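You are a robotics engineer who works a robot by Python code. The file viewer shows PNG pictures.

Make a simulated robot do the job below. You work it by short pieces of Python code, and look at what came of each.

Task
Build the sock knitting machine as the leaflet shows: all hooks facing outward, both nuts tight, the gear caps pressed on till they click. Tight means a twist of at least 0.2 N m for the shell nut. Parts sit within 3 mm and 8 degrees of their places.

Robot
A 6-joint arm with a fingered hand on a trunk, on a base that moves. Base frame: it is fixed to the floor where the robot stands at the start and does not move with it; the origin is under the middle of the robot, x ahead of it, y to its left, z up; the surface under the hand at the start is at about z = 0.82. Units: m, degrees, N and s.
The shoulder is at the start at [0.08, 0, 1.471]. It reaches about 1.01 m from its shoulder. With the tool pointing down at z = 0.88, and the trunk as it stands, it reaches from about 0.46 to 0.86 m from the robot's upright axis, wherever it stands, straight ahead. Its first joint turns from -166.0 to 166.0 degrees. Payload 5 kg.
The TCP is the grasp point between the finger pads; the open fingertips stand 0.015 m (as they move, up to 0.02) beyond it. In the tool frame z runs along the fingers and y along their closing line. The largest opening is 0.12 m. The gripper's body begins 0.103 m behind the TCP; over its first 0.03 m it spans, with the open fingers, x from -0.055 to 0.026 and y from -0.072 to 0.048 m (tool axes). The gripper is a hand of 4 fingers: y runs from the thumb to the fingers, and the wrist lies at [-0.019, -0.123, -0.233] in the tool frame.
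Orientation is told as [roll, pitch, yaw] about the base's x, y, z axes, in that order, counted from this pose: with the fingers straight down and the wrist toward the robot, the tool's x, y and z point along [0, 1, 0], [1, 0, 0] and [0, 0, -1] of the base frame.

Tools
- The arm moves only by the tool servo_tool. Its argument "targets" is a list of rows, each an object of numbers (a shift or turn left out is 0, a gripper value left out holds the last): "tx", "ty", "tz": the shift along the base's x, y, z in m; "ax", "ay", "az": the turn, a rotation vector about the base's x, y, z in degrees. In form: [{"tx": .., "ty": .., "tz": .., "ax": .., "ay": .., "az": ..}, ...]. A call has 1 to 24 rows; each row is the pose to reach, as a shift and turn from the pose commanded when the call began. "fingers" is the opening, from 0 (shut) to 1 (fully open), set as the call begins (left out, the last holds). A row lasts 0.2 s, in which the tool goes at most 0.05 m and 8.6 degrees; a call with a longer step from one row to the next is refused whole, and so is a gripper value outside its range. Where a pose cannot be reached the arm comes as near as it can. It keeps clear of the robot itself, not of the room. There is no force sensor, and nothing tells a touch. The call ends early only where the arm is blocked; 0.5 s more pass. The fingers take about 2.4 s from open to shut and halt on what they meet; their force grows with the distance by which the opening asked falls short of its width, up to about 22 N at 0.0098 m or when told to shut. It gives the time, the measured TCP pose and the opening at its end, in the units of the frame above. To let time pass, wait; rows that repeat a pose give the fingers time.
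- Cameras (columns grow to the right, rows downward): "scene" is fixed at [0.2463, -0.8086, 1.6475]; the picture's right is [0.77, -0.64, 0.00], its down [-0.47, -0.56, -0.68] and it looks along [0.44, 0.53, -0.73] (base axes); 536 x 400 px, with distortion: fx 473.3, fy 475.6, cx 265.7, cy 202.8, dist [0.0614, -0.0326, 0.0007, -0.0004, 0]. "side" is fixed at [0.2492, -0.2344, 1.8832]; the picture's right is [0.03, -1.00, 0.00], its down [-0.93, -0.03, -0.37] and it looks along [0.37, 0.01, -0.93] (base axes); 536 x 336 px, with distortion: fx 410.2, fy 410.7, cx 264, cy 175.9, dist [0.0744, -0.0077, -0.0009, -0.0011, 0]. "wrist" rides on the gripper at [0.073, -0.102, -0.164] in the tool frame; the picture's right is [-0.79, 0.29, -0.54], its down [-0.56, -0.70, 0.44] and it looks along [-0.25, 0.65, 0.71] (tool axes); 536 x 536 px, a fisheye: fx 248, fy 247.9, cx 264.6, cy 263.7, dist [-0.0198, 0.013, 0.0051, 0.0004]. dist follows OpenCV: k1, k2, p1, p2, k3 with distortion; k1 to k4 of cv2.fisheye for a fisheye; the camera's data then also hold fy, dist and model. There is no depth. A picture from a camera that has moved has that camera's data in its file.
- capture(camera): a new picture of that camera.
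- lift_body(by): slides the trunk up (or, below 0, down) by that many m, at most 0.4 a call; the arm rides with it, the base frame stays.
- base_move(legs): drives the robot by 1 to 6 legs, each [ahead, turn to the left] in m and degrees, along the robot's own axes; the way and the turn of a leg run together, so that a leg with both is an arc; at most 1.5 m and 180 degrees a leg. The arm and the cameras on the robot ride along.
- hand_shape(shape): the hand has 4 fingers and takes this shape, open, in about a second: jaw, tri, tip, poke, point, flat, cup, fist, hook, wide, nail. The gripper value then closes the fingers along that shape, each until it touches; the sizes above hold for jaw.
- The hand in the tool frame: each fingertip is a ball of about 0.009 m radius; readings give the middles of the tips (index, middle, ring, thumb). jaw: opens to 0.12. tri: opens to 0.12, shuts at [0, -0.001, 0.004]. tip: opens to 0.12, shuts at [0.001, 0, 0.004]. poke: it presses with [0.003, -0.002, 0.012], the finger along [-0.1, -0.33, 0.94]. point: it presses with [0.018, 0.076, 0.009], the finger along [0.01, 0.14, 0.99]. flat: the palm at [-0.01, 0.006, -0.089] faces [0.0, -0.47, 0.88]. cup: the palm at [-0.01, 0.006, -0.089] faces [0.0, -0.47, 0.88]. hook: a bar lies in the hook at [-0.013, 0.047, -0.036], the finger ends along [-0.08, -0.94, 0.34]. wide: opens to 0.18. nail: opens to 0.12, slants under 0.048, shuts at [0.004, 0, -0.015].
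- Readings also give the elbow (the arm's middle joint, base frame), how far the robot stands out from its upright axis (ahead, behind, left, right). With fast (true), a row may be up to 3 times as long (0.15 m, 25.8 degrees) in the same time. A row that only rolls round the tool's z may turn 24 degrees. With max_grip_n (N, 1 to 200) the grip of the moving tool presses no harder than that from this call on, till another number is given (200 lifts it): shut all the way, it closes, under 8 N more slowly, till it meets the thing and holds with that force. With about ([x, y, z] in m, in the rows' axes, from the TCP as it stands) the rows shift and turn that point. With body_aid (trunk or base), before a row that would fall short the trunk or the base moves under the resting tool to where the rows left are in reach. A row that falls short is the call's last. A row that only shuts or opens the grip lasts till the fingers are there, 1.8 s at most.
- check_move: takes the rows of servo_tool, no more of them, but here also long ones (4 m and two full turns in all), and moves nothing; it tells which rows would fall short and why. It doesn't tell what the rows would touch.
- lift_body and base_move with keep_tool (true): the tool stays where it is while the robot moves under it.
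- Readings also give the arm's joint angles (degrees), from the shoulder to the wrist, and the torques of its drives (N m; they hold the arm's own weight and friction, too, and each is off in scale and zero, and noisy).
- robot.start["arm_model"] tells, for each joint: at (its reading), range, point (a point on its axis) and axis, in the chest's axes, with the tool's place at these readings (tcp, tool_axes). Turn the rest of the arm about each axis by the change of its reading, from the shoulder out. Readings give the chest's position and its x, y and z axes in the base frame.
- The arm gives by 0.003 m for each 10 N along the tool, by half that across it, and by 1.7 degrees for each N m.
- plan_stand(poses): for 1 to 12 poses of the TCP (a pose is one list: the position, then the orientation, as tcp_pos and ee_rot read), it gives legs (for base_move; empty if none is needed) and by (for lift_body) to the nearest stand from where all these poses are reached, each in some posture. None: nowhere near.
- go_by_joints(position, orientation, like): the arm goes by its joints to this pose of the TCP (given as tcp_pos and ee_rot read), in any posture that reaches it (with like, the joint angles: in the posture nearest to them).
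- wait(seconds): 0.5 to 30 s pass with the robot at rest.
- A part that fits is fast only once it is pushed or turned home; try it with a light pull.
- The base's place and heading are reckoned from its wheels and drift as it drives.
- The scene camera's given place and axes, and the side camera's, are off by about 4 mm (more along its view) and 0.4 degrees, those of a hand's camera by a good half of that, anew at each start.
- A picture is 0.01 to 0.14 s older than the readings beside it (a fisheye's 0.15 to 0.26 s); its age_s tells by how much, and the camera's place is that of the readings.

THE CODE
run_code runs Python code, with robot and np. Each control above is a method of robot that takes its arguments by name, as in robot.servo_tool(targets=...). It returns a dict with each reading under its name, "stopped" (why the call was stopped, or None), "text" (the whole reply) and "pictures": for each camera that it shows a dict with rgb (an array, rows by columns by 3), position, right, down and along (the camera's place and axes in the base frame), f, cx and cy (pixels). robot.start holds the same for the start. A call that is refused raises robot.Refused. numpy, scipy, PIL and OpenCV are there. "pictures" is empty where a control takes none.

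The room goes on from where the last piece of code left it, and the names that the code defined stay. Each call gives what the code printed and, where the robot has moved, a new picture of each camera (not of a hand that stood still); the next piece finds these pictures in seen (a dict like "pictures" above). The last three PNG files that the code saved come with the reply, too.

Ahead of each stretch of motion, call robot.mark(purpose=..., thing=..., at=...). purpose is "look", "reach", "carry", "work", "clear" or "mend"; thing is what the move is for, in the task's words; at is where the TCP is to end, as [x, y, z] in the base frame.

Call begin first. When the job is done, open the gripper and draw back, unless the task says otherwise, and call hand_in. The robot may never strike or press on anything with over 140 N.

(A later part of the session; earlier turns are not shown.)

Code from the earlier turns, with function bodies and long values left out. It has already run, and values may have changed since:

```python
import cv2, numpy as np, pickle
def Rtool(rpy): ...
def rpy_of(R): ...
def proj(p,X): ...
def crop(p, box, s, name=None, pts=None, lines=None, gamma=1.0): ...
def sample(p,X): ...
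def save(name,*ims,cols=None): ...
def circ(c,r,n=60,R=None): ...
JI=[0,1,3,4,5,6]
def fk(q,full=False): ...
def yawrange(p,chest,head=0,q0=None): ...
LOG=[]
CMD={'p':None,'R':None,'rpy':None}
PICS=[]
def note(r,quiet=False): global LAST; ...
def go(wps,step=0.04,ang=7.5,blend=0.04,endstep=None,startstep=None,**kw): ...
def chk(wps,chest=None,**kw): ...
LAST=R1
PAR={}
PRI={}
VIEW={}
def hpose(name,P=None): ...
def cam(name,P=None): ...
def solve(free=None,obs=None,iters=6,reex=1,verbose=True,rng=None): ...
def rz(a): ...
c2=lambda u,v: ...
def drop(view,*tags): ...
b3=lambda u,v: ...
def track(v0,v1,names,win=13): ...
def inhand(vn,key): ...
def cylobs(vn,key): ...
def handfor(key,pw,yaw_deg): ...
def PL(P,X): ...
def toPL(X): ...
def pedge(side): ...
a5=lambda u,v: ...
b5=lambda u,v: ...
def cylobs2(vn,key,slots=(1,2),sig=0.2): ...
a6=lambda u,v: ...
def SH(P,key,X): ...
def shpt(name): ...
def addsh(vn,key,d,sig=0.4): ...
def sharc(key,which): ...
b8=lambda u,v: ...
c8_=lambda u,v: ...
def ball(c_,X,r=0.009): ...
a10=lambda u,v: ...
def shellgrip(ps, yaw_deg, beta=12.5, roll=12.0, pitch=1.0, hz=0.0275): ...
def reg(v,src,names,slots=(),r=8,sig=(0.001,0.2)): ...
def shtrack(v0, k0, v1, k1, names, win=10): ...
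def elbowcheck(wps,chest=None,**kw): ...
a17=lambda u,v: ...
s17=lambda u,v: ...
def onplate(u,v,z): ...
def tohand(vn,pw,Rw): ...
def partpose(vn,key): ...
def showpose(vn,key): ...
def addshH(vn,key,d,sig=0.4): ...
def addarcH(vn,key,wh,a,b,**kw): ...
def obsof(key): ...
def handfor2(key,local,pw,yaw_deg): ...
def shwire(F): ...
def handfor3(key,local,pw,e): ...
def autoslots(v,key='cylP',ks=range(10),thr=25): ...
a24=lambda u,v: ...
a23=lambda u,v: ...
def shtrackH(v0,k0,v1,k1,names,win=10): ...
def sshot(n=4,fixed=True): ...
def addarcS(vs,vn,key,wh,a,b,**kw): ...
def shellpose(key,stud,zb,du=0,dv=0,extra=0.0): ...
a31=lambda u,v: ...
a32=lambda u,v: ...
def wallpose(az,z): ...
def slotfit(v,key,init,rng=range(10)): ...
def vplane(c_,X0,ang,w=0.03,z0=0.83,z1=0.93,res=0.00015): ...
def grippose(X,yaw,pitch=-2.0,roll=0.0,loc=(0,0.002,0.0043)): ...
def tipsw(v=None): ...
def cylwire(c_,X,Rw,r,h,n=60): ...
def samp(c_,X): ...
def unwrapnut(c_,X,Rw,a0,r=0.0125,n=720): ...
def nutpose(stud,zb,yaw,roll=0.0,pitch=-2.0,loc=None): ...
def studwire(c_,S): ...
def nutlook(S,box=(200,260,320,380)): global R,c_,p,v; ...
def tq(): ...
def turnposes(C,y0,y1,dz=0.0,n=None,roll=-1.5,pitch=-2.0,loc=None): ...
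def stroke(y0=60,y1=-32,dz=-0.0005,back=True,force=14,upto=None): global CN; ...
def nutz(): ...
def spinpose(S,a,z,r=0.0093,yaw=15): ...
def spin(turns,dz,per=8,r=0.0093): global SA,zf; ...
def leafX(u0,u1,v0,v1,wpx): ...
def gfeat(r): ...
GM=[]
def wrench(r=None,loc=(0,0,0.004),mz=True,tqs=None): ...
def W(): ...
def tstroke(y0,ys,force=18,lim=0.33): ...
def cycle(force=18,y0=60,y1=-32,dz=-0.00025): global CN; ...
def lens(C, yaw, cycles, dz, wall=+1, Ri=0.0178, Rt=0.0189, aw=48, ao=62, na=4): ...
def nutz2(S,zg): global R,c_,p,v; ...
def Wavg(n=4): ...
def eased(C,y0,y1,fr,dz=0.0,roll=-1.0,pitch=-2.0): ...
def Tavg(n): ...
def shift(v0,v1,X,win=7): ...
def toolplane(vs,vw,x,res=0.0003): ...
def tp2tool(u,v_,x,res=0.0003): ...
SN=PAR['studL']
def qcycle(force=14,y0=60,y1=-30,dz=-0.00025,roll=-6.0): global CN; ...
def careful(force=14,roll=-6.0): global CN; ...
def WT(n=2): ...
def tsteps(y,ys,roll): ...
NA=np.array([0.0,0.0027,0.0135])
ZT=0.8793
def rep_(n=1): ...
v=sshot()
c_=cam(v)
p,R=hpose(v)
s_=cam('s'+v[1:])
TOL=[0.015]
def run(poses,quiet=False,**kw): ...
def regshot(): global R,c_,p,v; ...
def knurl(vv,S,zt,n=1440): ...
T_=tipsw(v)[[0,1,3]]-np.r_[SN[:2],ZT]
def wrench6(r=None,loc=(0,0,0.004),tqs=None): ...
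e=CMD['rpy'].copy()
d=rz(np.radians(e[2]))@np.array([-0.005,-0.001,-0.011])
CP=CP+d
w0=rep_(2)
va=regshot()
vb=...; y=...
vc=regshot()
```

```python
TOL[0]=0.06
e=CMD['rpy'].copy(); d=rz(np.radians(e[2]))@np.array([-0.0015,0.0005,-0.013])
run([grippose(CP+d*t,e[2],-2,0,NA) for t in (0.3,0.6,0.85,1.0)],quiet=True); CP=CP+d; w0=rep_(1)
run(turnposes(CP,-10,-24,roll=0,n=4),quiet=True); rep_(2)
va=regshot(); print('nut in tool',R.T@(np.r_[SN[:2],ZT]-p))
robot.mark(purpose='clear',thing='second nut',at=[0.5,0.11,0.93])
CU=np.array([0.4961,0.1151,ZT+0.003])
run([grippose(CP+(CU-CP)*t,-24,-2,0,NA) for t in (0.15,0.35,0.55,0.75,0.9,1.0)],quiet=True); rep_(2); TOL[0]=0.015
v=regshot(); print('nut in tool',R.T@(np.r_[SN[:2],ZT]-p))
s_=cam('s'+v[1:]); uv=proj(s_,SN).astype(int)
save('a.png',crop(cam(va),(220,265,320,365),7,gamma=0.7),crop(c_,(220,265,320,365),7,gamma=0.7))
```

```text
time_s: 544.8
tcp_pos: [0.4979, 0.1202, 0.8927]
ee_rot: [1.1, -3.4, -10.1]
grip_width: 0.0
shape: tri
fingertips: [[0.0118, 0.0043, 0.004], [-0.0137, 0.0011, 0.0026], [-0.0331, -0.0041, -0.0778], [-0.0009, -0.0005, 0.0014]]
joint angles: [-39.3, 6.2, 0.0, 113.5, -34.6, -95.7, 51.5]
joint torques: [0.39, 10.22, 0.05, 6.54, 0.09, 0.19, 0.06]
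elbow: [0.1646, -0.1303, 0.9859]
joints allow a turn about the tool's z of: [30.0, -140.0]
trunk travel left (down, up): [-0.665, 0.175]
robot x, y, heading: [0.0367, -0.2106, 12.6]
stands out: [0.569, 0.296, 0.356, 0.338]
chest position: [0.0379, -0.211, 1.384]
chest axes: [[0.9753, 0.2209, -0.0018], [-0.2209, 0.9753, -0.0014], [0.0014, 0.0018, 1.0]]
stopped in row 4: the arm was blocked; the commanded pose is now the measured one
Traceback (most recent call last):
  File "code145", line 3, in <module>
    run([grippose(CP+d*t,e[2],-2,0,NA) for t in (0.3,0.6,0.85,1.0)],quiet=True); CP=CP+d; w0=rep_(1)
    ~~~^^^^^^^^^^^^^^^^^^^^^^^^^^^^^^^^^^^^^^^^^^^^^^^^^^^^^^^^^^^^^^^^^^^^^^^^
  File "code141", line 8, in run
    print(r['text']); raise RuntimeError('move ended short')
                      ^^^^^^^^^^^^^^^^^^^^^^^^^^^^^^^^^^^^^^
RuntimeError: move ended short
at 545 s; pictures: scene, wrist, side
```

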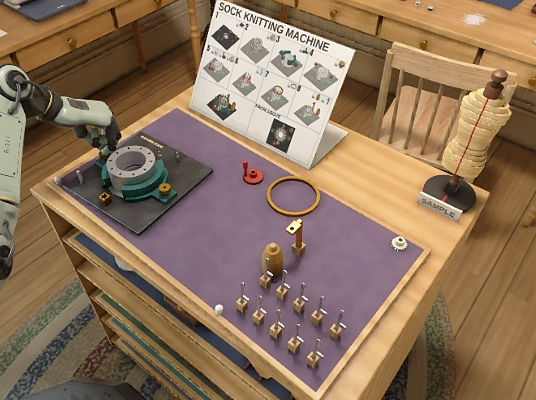

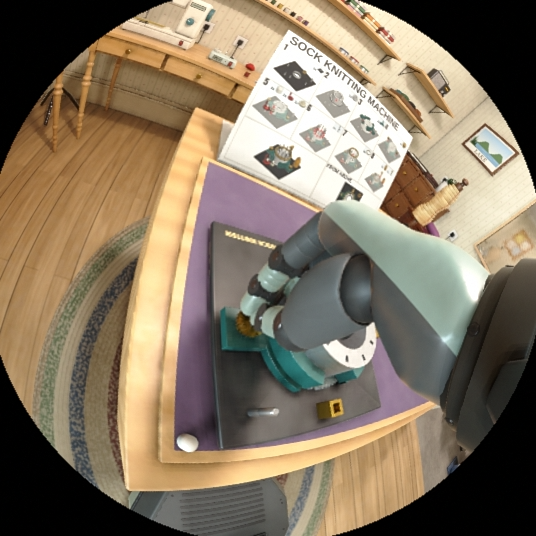

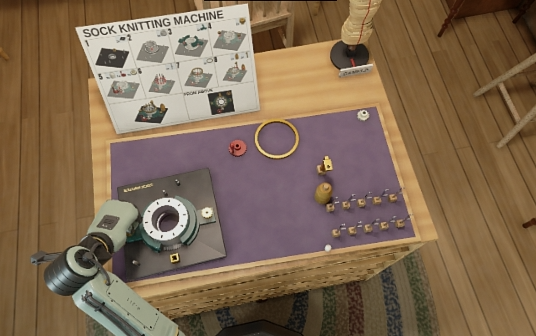

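```python
note(robot.wait(seconds=1.0),quiet=True); print(LAST['tcp_pos'],LAST['ee_rot'],WT(2))
CMD['p']=np.array([0.4979,0.1202,0.8927]); CMD['rpy']=np.array([1.1,-3.4,-10.1]); TOL[0]=0.02
robot.mark(purpose='look',thing='second nut',at=[0.5,0.125,0.893])
w=WT(1); dz=-(12-w[2])/1800.
R_=Rtool(CMD['rpy'])
run([(CMD['p']+[0,0,dz],CMD['rpy'].copy())],quiet=True); rep_(1)
for k in range(5):
    run([(CMD['p']+R_@np.array([0.002,0,0]),CMD['rpy'].copy())],quiet=True); w=rep_(2); print('   ratio %.2f'%(np.hypot(w[0],w[1])/w[2]))
```

```text
[0.4977, 0.1166, 0.8924] [1.2, -3.5, -10.0] [ 0.25 -0.27  6.79 -0.03]
[1.4, -3.7, -10.2] [-0.3 -2.2  2.7] [ 0.25 -0.48 12.16 -0.02] [[12.5, 8.6, 5.4], [-12.1, 1.0, 3.1], [1.6, 0.3, 1.1]]
[1.2, -3.8, -10.3] [-0.9 -3.8  2.7] [ 3.41 -2.49 10.92 -0.07] [[12.5, 8.6, 5.4], [-12.1, 1.0, 3.1], [0.6, 0.2, 0.5]]
   ratio 0.39
[1.3, -3.6, -10.1] [-1.2 -5.4  2.5] [ 5.83 -0.28 14.24 -0.12] [[12.5, 8.6, 5.4], [-12.1, 1.0, 3.1], [0.6, 0.2, 0.5]]
   ratio 0.41
[1.2, -3.6, -10.1] [-0.7 -4.   1. ] [ 4.47 -0.   14.14 -0.14] [[11.8, 7.9, 5.6], [-12.1, 1.0, 3.1], [1.1, -1.0, 1.8]]
   ratio 0.32
[1.1, -3.7, -10.3] [-1.2 -4.7  1.5] [ 4.29 -0.87 13.24 -0.17] [[11.8, 7.9, 5.6], [-12.1, 1.0, 3.1], [1.1, -1.0, 1.8]]
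   ratio 0.33
[1.0, -3.6, -10.0] [-1.4 -3.5  2.1] [ 4.03 -0.4  11.83 -0.13] [[11.8, 7.9, 5.6], [-11.7, -0.5, 3.0], [1.1, -1.0, 1.8]]
   ratio 0.34
at 552 s; pictures: scene, wrist, side
```

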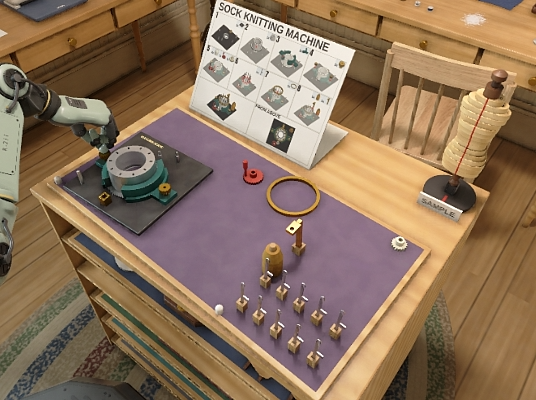

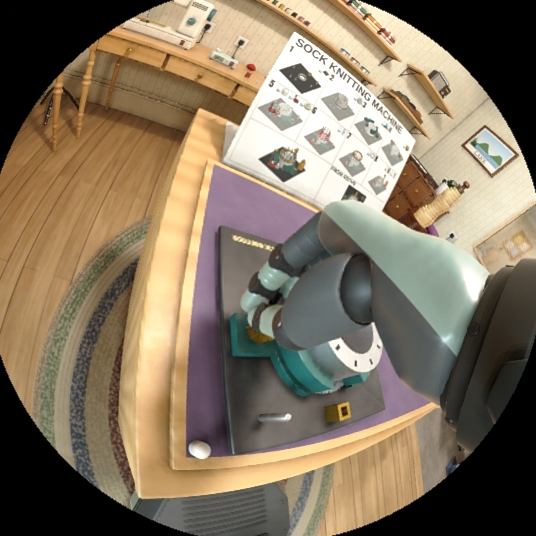

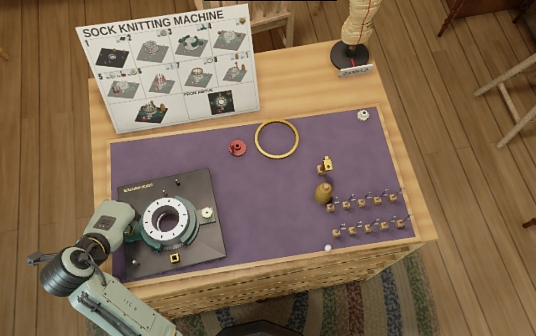

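```python
robot.mark(purpose='work',thing='second nut',at=[0.4968,0.1149,0.893])
NA=np.array([-0.001,0.0068,0.0138])
CT=np.array([SN[0],SN[1],ZT])
P0=CMD['p'].copy(); g=grippose(CT+[0,0,0.004],42,3,2,NA)
go([(P0+[0,-0.002,0.007],CMD['rpy']),(g[0]+[0,0,0.002],[2,1,30]),g],step=0.01,ang=8,blend=0.004)
v=regshot(); print(rpy_of(R),'hand-cmd',(p-CMD['p'])*1e3,WT(1),LAST['fingertips'])
CMD['p']=p.copy(); CMD['rpy']=0.5*(rpy_of(R)+np.array(LAST['ee_rot']))
print('nut in tool',R.T@(CT-p))
```

```text
t 554.5 stop None tcp [0.4925, 0.1091, 0.8946] [1.9, 2.9, 42.3] err mm [ 0.5 -2.1 -2.9] w 0.0 q [-20.9, 4.3, 0.0, 118.2, 6.4, -88.9, -6.1] tq [-0.27, 12.31, -0.14, 8.14, 0.45, 0.37, 0.03] chest z 1.385
  TEXT: ["joints allow a turn about the tool's z of: [80.0, -80.0]"]
w78 hand-tcp mm [-0.6 -0.1  1.1] rot [ 2.01  3.03 42.35] [ 2.2  2.9 42.3]
[ 2.0906  2.9232 42.3746] hand-cmd [-0.4126 -1.9752 -2.7438] [-0.57  2.    7.66  0.02] [[0.0118, 0.0079, 0.0056], [-0.0115, 0.0, 0.0029], [-0.034, -0.0055, -0.0767], [0.0021, 0.0011, 0.0012]]
nut in tool [0.0001 0.0085 0.015 ]
at 555 s; pictures: scene, wrist, side
```

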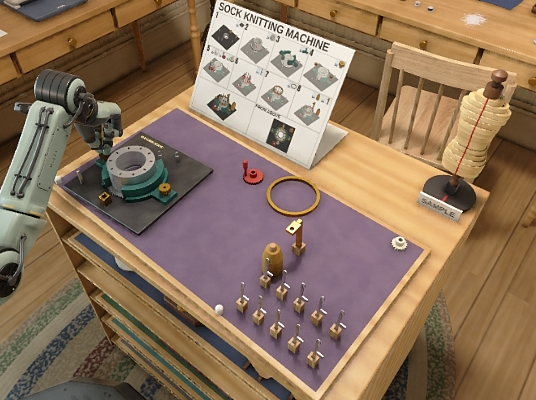

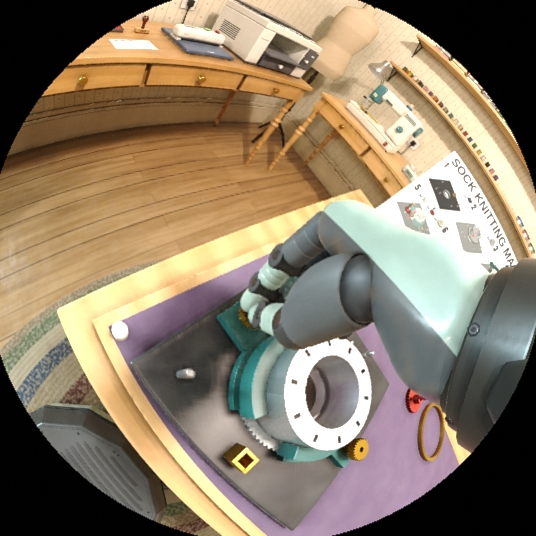

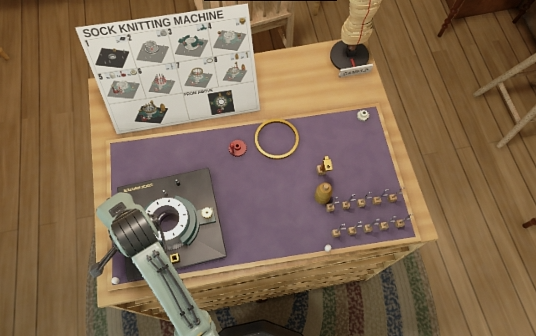

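```python
CMD['p']=p+[0,0,-0.0048]
g=grippose(CT+[0,0,0.0035],42,3,2,NA)
run([(CMD['p']+[0,0,0.004],g[1]),g],quiet=True)
v=regshot(); print(rpy_of(R),'hand-cmd',(p-CMD['p'])*1e3,WT(1),LAST['fingertips'])
print('nut in tool',R.T@(CT-p))
```

```text
w79 hand-tcp mm [-0.4 -0.   1.8] rot [ 2.09  3.1  41.81] [ 2.1  3.  41.8]
[ 2.0047  3.067  41.8745] hand-cmd [-0.2097 -0.7015  2.3372] [-0.18  0.3   1.78  0.02] [[0.0118, 0.0079, 0.0056], [-0.0115, 0.0, 0.0029], [-0.0331, -0.0053, -0.078], [0.0021, 0.0011, 0.0012]]
nut in tool [-0.0008  0.0078  0.0196]
at 557 s; pictures: scene, wrist, side
```

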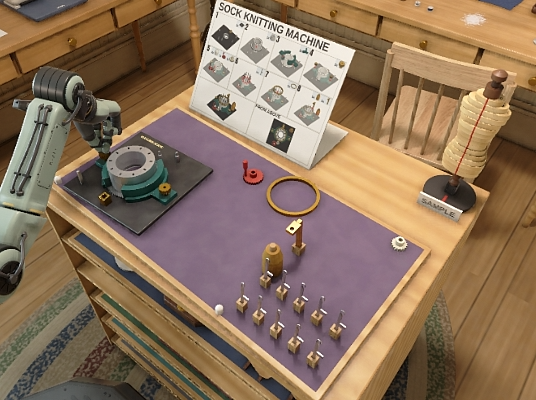

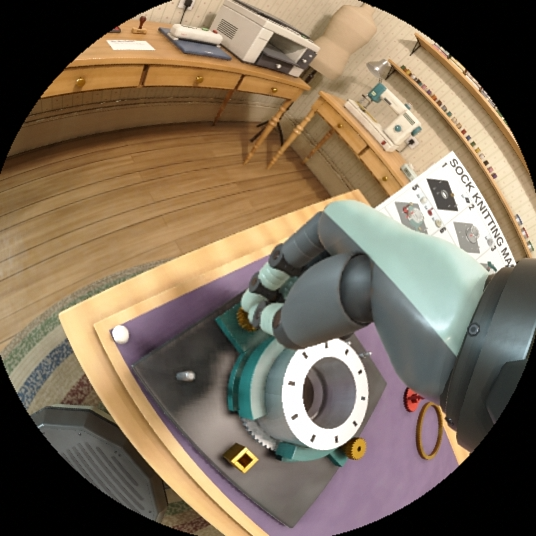

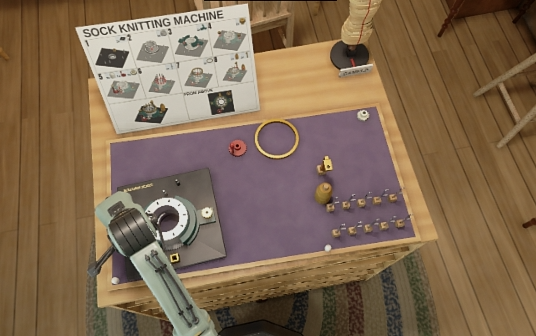

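```python
CMD['p']=p.copy(); TOL[0]=0.05
NA=np.array([-0.001,0.006,0.0138])
def presstwist(S,y0,ys,az,over=0.035,pitch=3,roll=1.5):
    global CP
    CT=np.array([S[0],S[1],0.8793]); lat=-0.004*np.array([np.cos(np.radians(az)),np.sin(np.radians(az)),0])
    run([grippose(CT+lat*max(0,t)+[0,0,-over*t],y0,pitch,roll,NA) for t in (-0.03,0.08,0.25,0.45,0.65,0.82,0.94,1.0)],quiet=True); w0=rep_(2)
    CP=CT+lat+[0,0,-over]
    regshot(); T_=tipsw(v)[[0,1,3]]-CT; print('nut in tool',(R.T@(CT-p)*1e3).round(1),'r',(np.hypot(T_[:,0],T_[:,1])*1e3).round(1),'h',(T_[:,2]*1e3).round(1))
    y=y0
    for y1 in ys:
        run(turnposes(CP,y,y1,roll=roll,pitch=pitch,n=3),quiet=True); y=y1; w=rep_(1)
        regshot(); T_=tipsw(v)[[0,1,3]]-CT; nt=R.T@(CT-p); print('nut in tool',(nt*1e3).round(1),'r',(np.hypot(T_[:,0],T_[:,1])*1e3).round(1),'h',(T_[:,2]*1e3).round(1))
        if w[2]<0.75*w0[2] or np.linalg.norm((nt-NA)[:2])>0.004: break
presstwist(SN,42,(27,12),40)
save('a.png',*[crop(cam('w%d'%k),(225,285,285,350),10,gamma=0.6) for k in range(len(PICS)-3,len(PICS))])
```

```text
[2.3, -0.2, 41.6] [ 3.2  5.  34. ] [-1.06  6.86 74.35  0.46] [[10.7, 4.8, 3.1], [-11.4, -0.4, 2.9], [1.4, -1.2, 1.3]]
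w80 hand-tcp mm [2.  0.1 0.5] rot [ 2.2  -0.26 41.7 ] [ 2.3 -0.2 41.6]
nut in tool [-1.1  2.4 12.8] r [11.7 11.1  4.2] h [10.2  9.5 11.6]
[2.6, 0.1, 26.8] [ 2.8  3.7 32.7] [-3.21  9.43 71.12  0.31] [[10.7, 4.8, 3.1], [-11.4, -0.4, 2.9], [1.4, -1.2, 1.3]]
w81 hand-tcp mm [0.1 1.2 1. ] rot [ 2.54  0.31 26.89] [ 2.6  0.2 26.9]
nut in tool [-1.6  4.1 12.3] r [11.9 11.1  5.8] h [ 9.7  9.  11.1]
[3.1, 0.8, 12.1] [ 2.2  2.2 32.1] [-4.36 12.6  70.55  0.22] [[10.7, 4.8, 3.1], [-11.4, -0.4, 2.9], [1.4, -1.2, 1.3]]
w82 hand-tcp mm [-1.   1.6  0.4] rot [ 3.04  0.97 12.01] [ 3.1  0.8 12.1]
nut in tool [-1.4  5.6 11.8] r [11.6 12.   7. ] h [ 9.3  8.4 10.7]
at 563 s; pictures: scene, wrist, side, a.png
```

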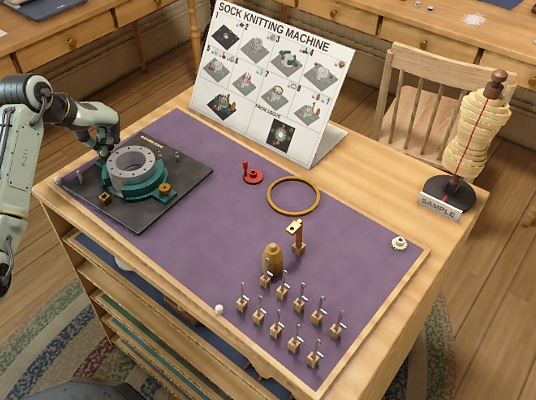

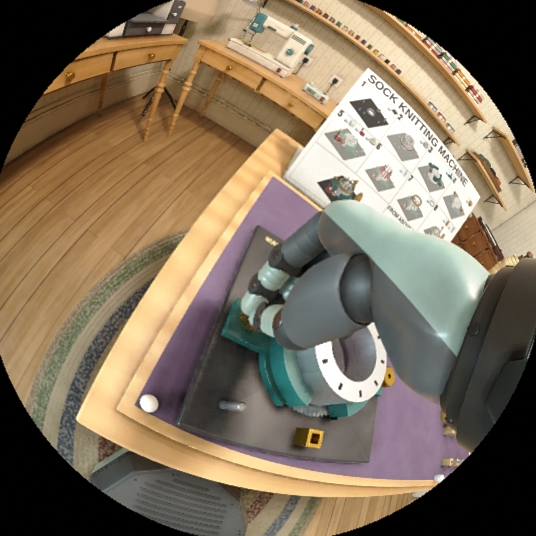

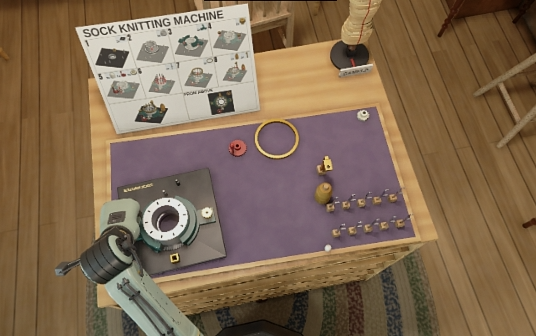

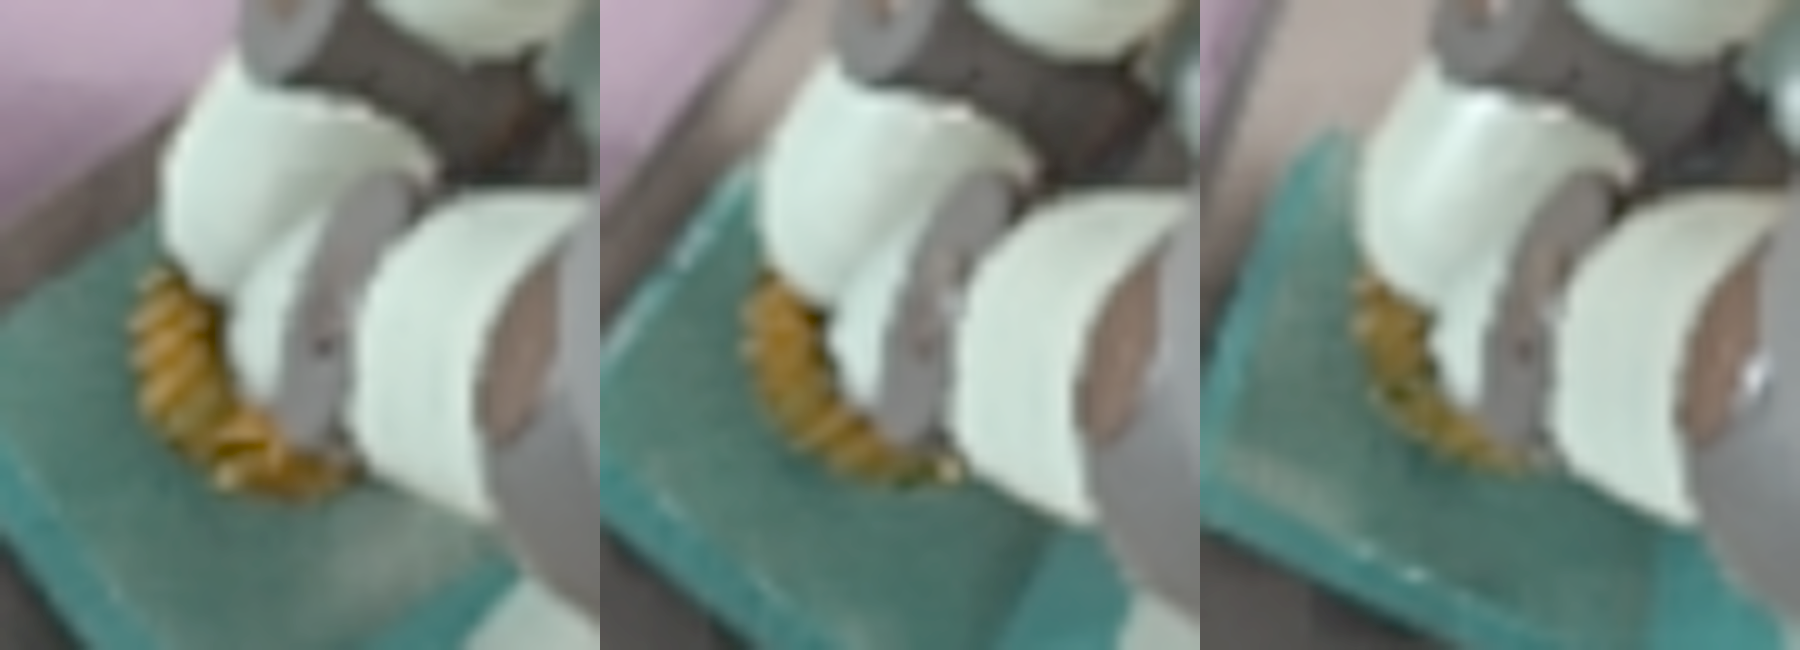

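```python
d=rz(np.radians(6))@np.array([0.003,0.001,0])
run([grippose(CP+d*t,12-12*t,3,1.5,NA) for t in (0.3,0.65,1.0)],quiet=True); CP=CP+d; rep_(2)
regshot(); CT=np.array([SN[0],SN[1],0.8793]); T_=tipsw(v)[[0,1,3]]-CT; nt=R.T@(CT-p); print('nut in tool',(nt*1e3).round(1),'r',(np.hypot(T_[:,0],T_[:,1])*1e3).round(1),'h',(T_[:,2]*1e3).round(1))
# off, and straight on to the first nut
robot.mark(purpose='clear',thing='second nut',at=[0.5,0.11,0.93])
CU=CT+[0,0,0.006]
run([grippose(CP+(CU-CP)*t,0,3,1.5,NA) for t in (0.12,0.3,0.5,0.7,0.87,1.0)],quiet=True); TOL[0]=0.015; rep_(1)
SN=PAR['studR']; CT=np.array([SN[0],SN[1],0.8793])
g=grippose(CT+[0,0,0.005],45,3,1.5,NA)
robot.mark(purpose='reach',thing='first nut',at=g[0].round(4).tolist())
wps=[(CMD['p']+[0,0.002,0.045],[1.5,3,5]),(g[0]+[0,-0.002,0.047],[1.5,3,42]),g]; chk(wps)
go(wps,step=0.03,blend=0.018,endstep=0.004)
regshot(); print(rpy_of(R),'hand-cmd',(p-CMD['p'])*1e3,WT(1),LAST['fingertips']); print('nut in tool',R.T@(CT-p))
```

```text
[3.5, 1.4, 0.1] [-1.2  1.8 32.5] [-2.57 18.07 69.88  0.2 ] [[11.7, 3.0, 3.9], [-11.8, -2.0, 2.2], [0.9, -1.2, 0.8]]
w83 hand-tcp mm [-0.   0.7 -1.3] rot [3.44 1.53 0.18] [3.5 1.4 0. ]
nut in tool [-1.7  5.5 12.1] r [13.1 12.9  6.7] h [ 9.1  9.5 11.6]
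[1.5, 3.1, -0.3] [-0.4  1.2  0.3] [-0.14  0.16  0.69 -0.02] [[12.6, 7.6, 5.3], [-12.1, -0.3, 2.8], [1.6, 1.5, 1.2]]
rows 9 max ik err 0.0 qmin [ -34.    4.    0.  119.  -22. -102.  -33.] qmax [ 10.   8.   0. 129.  23. -97.  36.] max dq 11.7
t 570.4 stop None tcp [0.5437, -0.0794, 0.8981] [1.5, 3.1, 44.4] err mm [-0.  -0.4 -0.3] w 0.0 q [9.5, 3.6, 0.0, 120.0, 22.7, -96.9, -32.5] tq [0.26, 14.32, -0.12, 9.6, 0.67, 0.75, 0.07] chest z 1.3853
  TEXT: ["joints allow a turn about the tool's z of: [100.0, -40.0]"]
w84 hand-tcp mm [-0.3  0.1  0.5] rot [ 1.37  3.14 44.39] [ 1.5  3.1 44.4]
[ 1.3969  3.2202 44.451 ] hand-cmd [0.2346 0.0164 0.45  ] [0.2  0.41 1.91 0.01] [[0.0115, 0.0072, 0.0049], [-0.0121, -0.0003, 0.0028], [-0.0334, -0.0052, -0.0778], [0.0016, 0.0015, 0.0012]]
nut in tool [-0.0009  0.0062  0.0192]
at 571 s; pictures: scene, wrist, side
```

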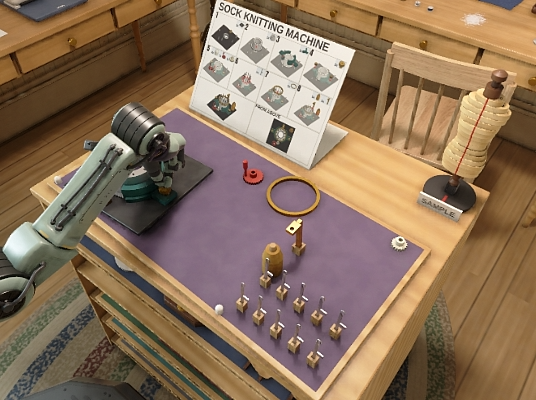

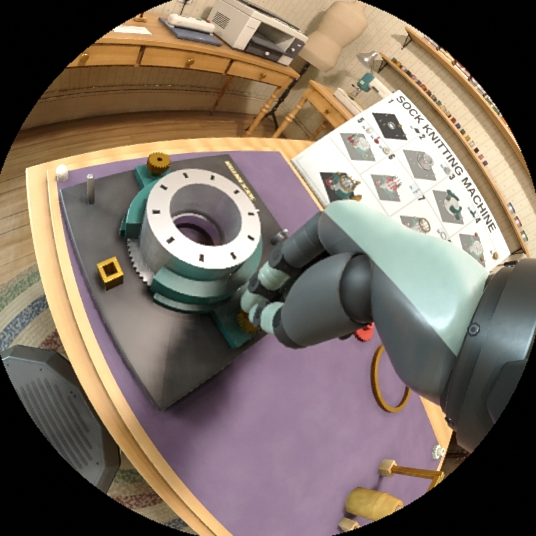

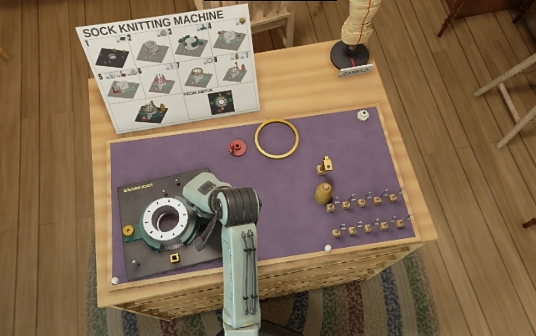

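```python
robot.mark(purpose='work',thing='first nut',at=[0.5479,-0.0758,0.893]); TOL[0]=0.05
presstwist(SN,45,(30,15),22,over=0.034)
d=rz(np.radians(8))@np.array([0.003,0.001,0]); y=CMD['rpy'][2]
run([grippose(CP+d*t,y-14*t,3,1.5,NA) for t in (0.3,0.65,1.0)],quiet=True); CP=CP+d; rep_(2)
regshot(); T_=tipsw(v)[[0,1,3]]-CT; nt=R.T@(CT-p); print('nut in tool',(nt*1e3).round(1),'r',(np.hypot(T_[:,0],T_[:,1])*1e3).round(1),'h',(T_[:,2]*1e3).round(1))
```

```text
[1.5, 0.3, 44.3] [ 5.3  3.9 33.2] [ 0.61  3.1  74.12  0.66] [[11.9, 5.2, 2.8], [-11.8, -0.7, 2.2], [1.4, -0.5, 1.9]]
w85 hand-tcp mm [ 0.5 -0.9 -0.9] rot [ 1.32  0.33 44.4 ] [ 1.5  0.3 44.3]
nut in tool [-0.8  2.9 13.2] r [12.7 11.8  3.8] h [10.7 10.8 11.4]
[2.1, 0.6, 29.9] [ 3.1  2.2 33.5] [-1.51  7.88 74.8   0.46] [[12.1, 4.1, 2.9], [-11.8, -0.7, 2.2], [1.4, -0.5, 1.9]]
w86 hand-tcp mm [ 0.5 -0.2 -1.3] rot [ 1.98  0.61 30.  ] [ 2.1  0.6 29.9]
nut in tool [-1.   4.8 13.1] r [12.7 12.4  5.5] h [10.7 10.6 11.4]
[2.2, 0.6, 14.9] [ 1.9  0.2 33.3] [-1.58 12.57 73.82  0.3 ] [[11.5, 3.5, 3.3], [-11.8, -0.7, 2.2], [1.4, -0.5, 1.9]]
w87 hand-tcp mm [ 0.1  0.5 -0.8] rot [ 2.1   0.77 14.84] [ 2.2  0.6 14.9]
nut in tool [-0.9  6.2 12.7] r [12.3 13.2  6.8] h [ 9.9 10.2 11. ]
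[2.6, 1.2, 1.0] [-1.3 -0.4 32.3] [ 0.15 19.65 74.19  0.19] [[11.5, 3.5, 3.3], [-11.5, -0.9, 1.0], [1.4, -0.5, 1.9]]
w88 hand-tcp mm [-0.4  0.3 -0.4] rot [2.69 1.37 1.03] [2.6 1.2 1. ]
nut in tool [-0.5  6.8 12.1] r [12.  13.7  7.2] h [ 9.4 10.8 10.4]
at 579 s; pictures: scene, wrist, side
```

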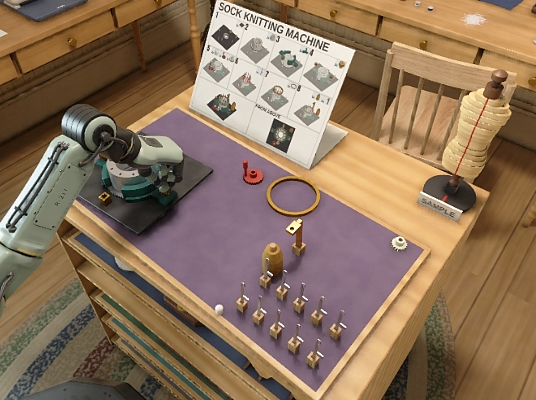

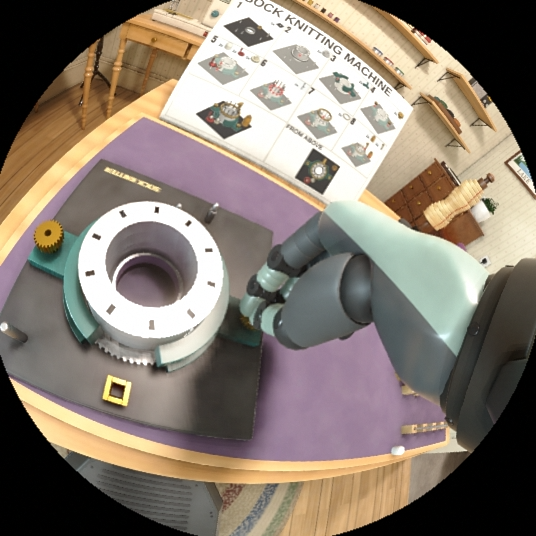

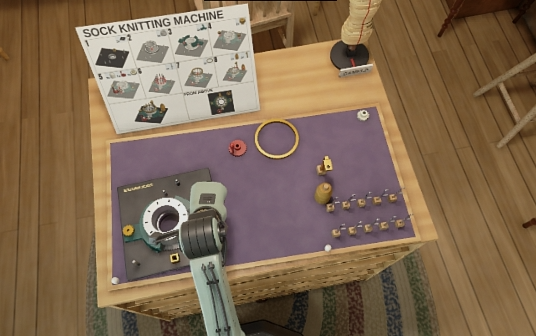

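```python
robot.mark(purpose='clear',thing='first nut',at=[0.56,-0.1,0.93])
CU=CT+[0,0,0.006]; y=CMD['rpy'][2]
ps=[grippose(CP+(CU-CP)*t,y,3,1.5,NA) for t in (0.12,0.3,0.55,0.8,1.0)]
ps+=[(ps[-1][0]+d,np.array(e_,float)) for d,e_ in (([0.002,-0.002,0.01],[1,2,y]),([0.007,-0.008,0.022],[0.5,0.5,y]),([0.014,-0.018,0.032],[0,-1,y]),([0.018,-0.024,0.036],[0,-2,y]))]
run(ps); TOL[0]=0.015
v=sshot(); s_=cam('s'+v[1:]); d_=cam('d'+v[1:]); X=PAR['pinion']
def gearwire(c,X,rh,hh,rg,ht): return [proj(c,circ(X,rh)),proj(c,circ(X-[0,0,hh],rh)),proj(c,circ(X-[0,0,hh],rg)),proj(c,circ(X-[0,0,ht],rg))]
ims=[]
for c,hb,sc in ((s_,14,20),(d_,10,28)):
    u=proj(c,X-[0,0,0.007]).astype(int); b=(u[0]-hb,u[1]-hb,u[0]+hb,u[1]+hb); ims+=[crop(c,b,sc,gamma=1.6),crop(c,b,sc,gamma=1.6,lines=gearwire(c,X,0.0085,0.010,0.0165,0.017))]
save('a.png',*ims,cols=2)
ws=[k for k in VIEW if VIEW[k]['kind']=='W' and np.hypot(*(proj(cam(k),X)-267))<258]
ws=sorted(ws,key=lambda k:np.linalg.norm(cam(k)['position']-X))[:12]; print(ws); ims=[]
for k in ws:
    c=cam(k); u=proj(c,X-[0,0,0.007]).astype(int); x0=int(np.clip(u[0]-20,0,496)); y0=int(np.clip(u[1]-20,0,496)); ims.append(crop(c,(x0,y0,x0+40,y0+40),10,gamma=1.5))
save('b.png',*ims,cols=4)
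```

```text
t 581.3 stop None tcp [0.5599, -0.0987, 0.9363] [0.0, -1.6, 0.7] err mm [-0.7  0.5  0.9] w 0.0 q [-0.6, 0.1, 0.0, 129.6, -7.8, -91.7, 9.7] tq [-0.18, 11.67, -0.48, 9.59, -0.08, 1.31, 0.11] chest z 1.3863
  TEXT: ["joints allow a turn about the tool's z of: [50.0, -80.0]"]
w89 hand-tcp mm [ 1.4 -1.  -0.1] rot [-0.17 -1.62  0.73] [ 0.  -1.6  0.7]
['w42', 'w39', 'w38', 'w43', 'w40', 'w41', 'w3', 'w4', 'w2', 'w63', 'w62', 'w64']
at 584 s; pictures: scene, wrist, side, a.png, b.png
```

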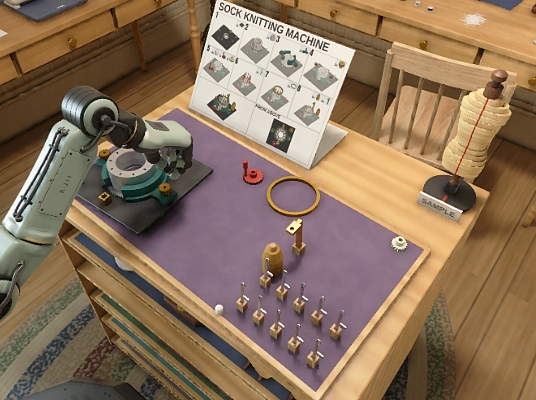

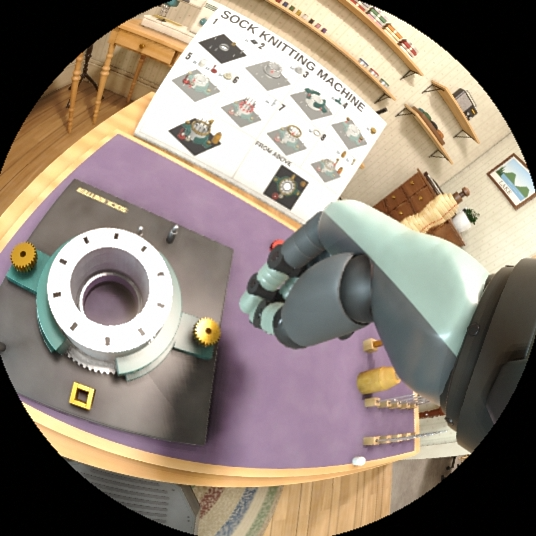

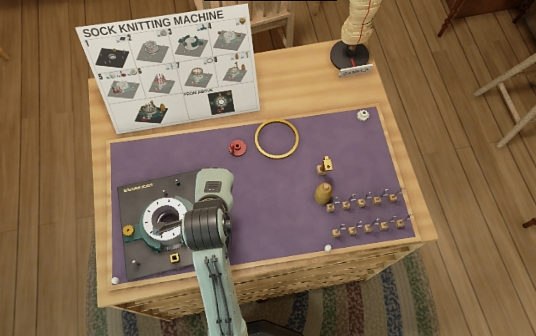

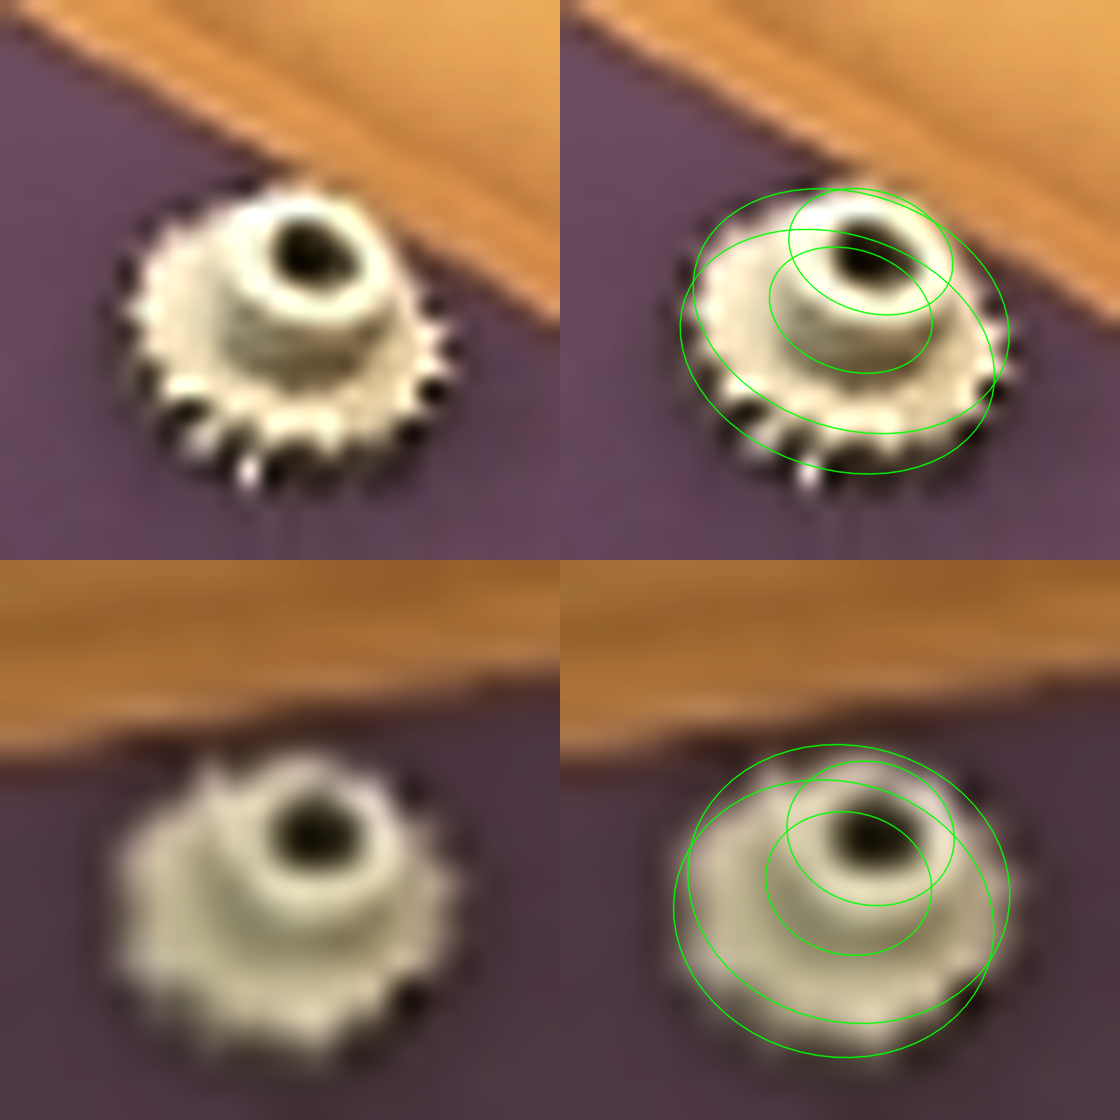

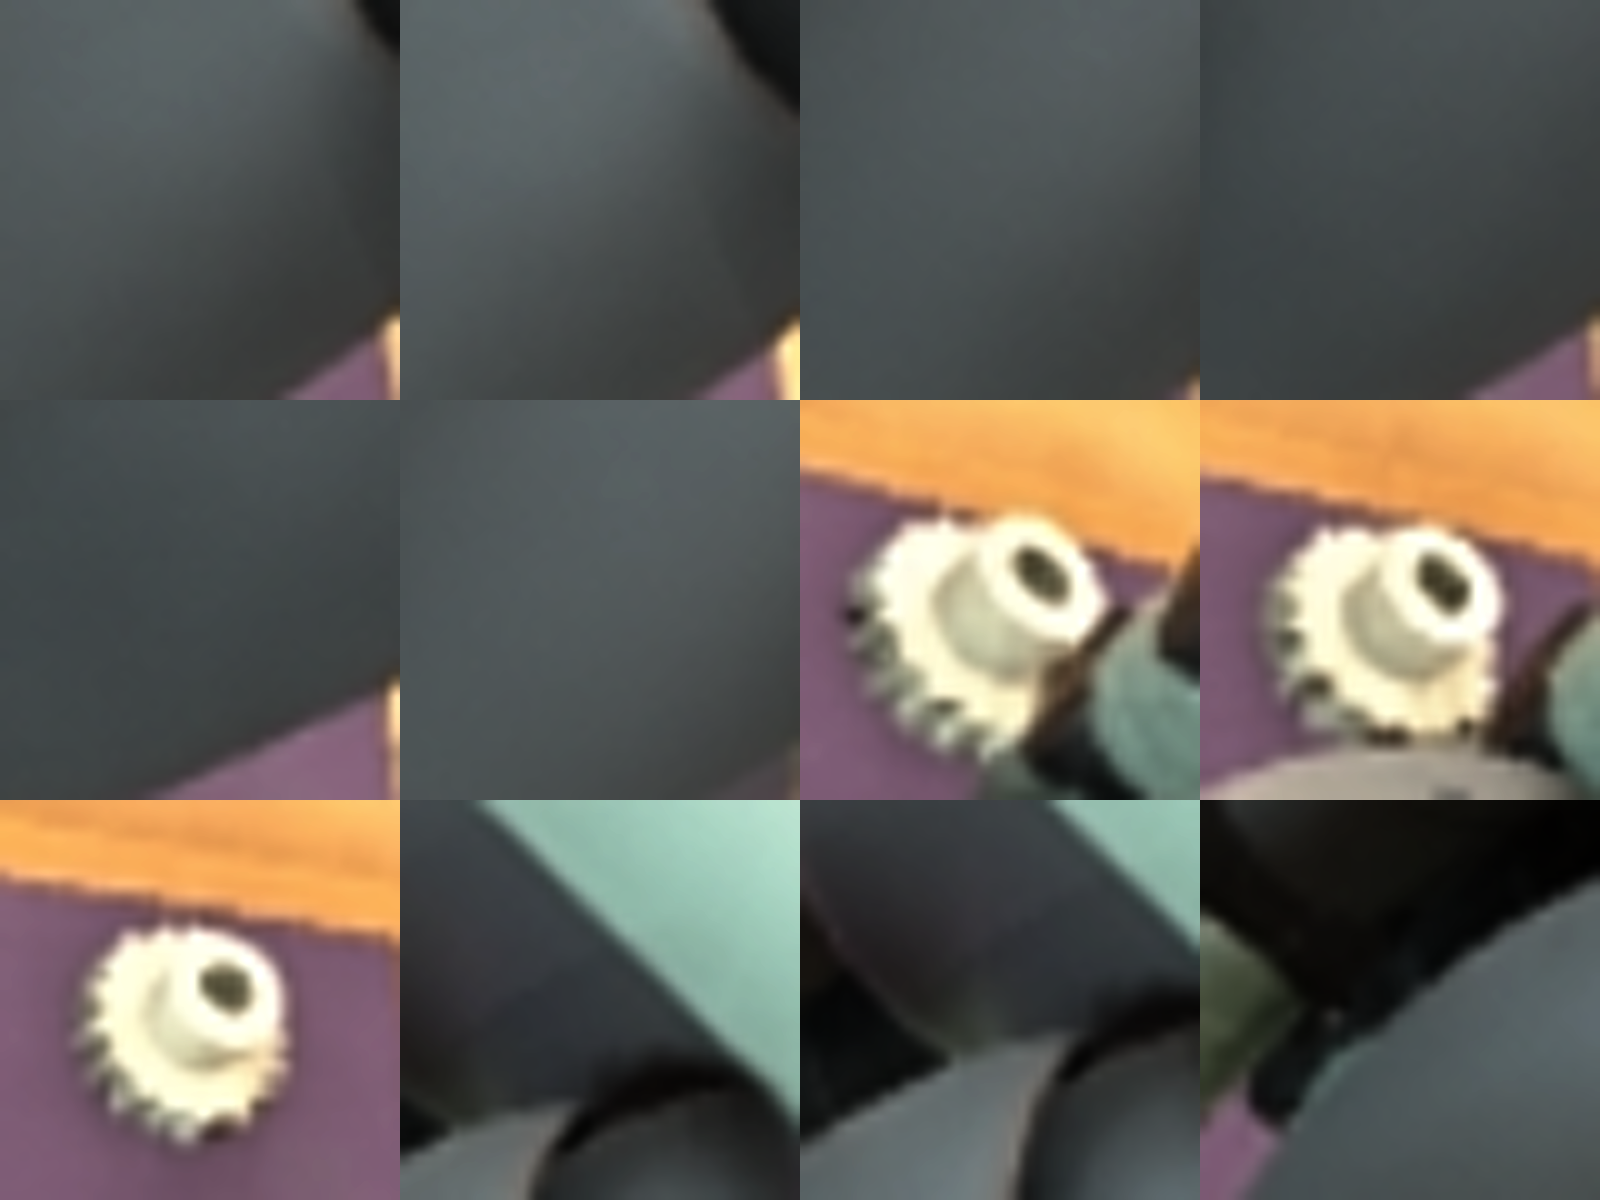

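```python
X=PAR['pinion']; ims=[]
for k in ('w3','w4'):
    c=cam(k); u=proj(c,X-[0,0,0.007]).astype(int); b=(u[0]-17,u[1]-17,u[0]+17,u[1]+17)
    ims+=[crop(c,b,18,gamma=1.6,lines=gearwire(c,X,0.0085,hh,0.0165,ht)) for hh,ht in ((0.010,0.017),(0.012,0.018))]
save('a.png',*ims,cols=2)
X=PAR['crankhub']
ws=[k for k in VIEW if VIEW[k]['kind']=='W' and np.hypot(*(proj(cam(k),X)-267))<250]
ws=sorted(ws,key=lambda k:np.linalg.norm(cam(k)['position']-X))[:16]; print(ws); ims=[]
for k in ws:
    c=cam(k); u=proj(c,X).astype(int); x0=int(np.clip(u[0]-35,0,466)); y0=int(np.clip(u[1]-40,0,466)); ims.append(crop(c,(x0,y0,x0+70,y0+70),6))
save('b.png',*ims,cols=4)
print(LAST['chest position'])
ch=np.array(LAST['chest position'])
for cz in (1.34,1.36,1.385,1.42,1.46):
    print(cz,[(k,yawrange(np.r_[PAR[k][:2],z],np.r_[ch[:2],cz],12.6)) for k,z in (('pinion',0.853),('pin1',0.90),('pin2',0.93),('crankknob',0.88),('capA',0.85),('capB',0.85))])
```

```text
['w30', 'w29', 'w32', 'w31', 'w58', 'w57', 'w54', 'w56', 'w53', 'w48', 'w46', 'w52', 'w45', 'w34', 'w59', 'w44']
[0.0363, -0.2128, 1.3863]
1.34 [('pinion', [(-19, -59), (-19, -4)]), ('pin1', [(24, -46), (24, 109)]), ('pin2', [(21, -49), (21, 101)]), ('crankknob', [(7, -93), (7, 127)]), ('capA', [(46, -19), (46, 126)]), ('capB', [(-22, -97), (-22, 43)])]
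1.36 [('pinion', [(-19, -54), (-19, -9)]), ('pin1', [(24, -51), (24, 114)]), ('pin2', [(21, -54), (21, 106)]), ('crankknob', [(7, -103), (7, 122)]), ('capA', [(46, -24), (46, 131)]), ('capB', [(-22, -102), (-22, 48)])]
1.385 [('pinion', [(-24, -39), None]), ('pin1', [(24, -61), (24, 119)]), ('pin2', [(21, -59), (21, 111)]), ('crankknob', [(7, -123), (7, 117)]), ('capA', [(46, -29), (46, 136)]), ('capB', [(-22, -107), (-22, 53)])]
1.42 [('pinion', [None, None]), ('pin1', [(24, -71), (24, 134)]), ('pin2', [(21, -69), (21, 121)]), ('crankknob', [(7, -113), (7, 107)]), ('capA', [(46, -39), (46, 146)]), ('capB', [(-22, -117), (-22, 63)])]
1.46 [('pinion', [None, None]), ('pin1', [(24, -81), (24, 189)]), ('pin2', [(21, -79), (21, 146)]), ('crankknob', [(7, -103), (7, 97)]), ('capA', [(46, -49), (46, 161)]), ('capB', [(-22, -127), (-22, 78)])]
at 584 s; pictures: a.png, b.png
```

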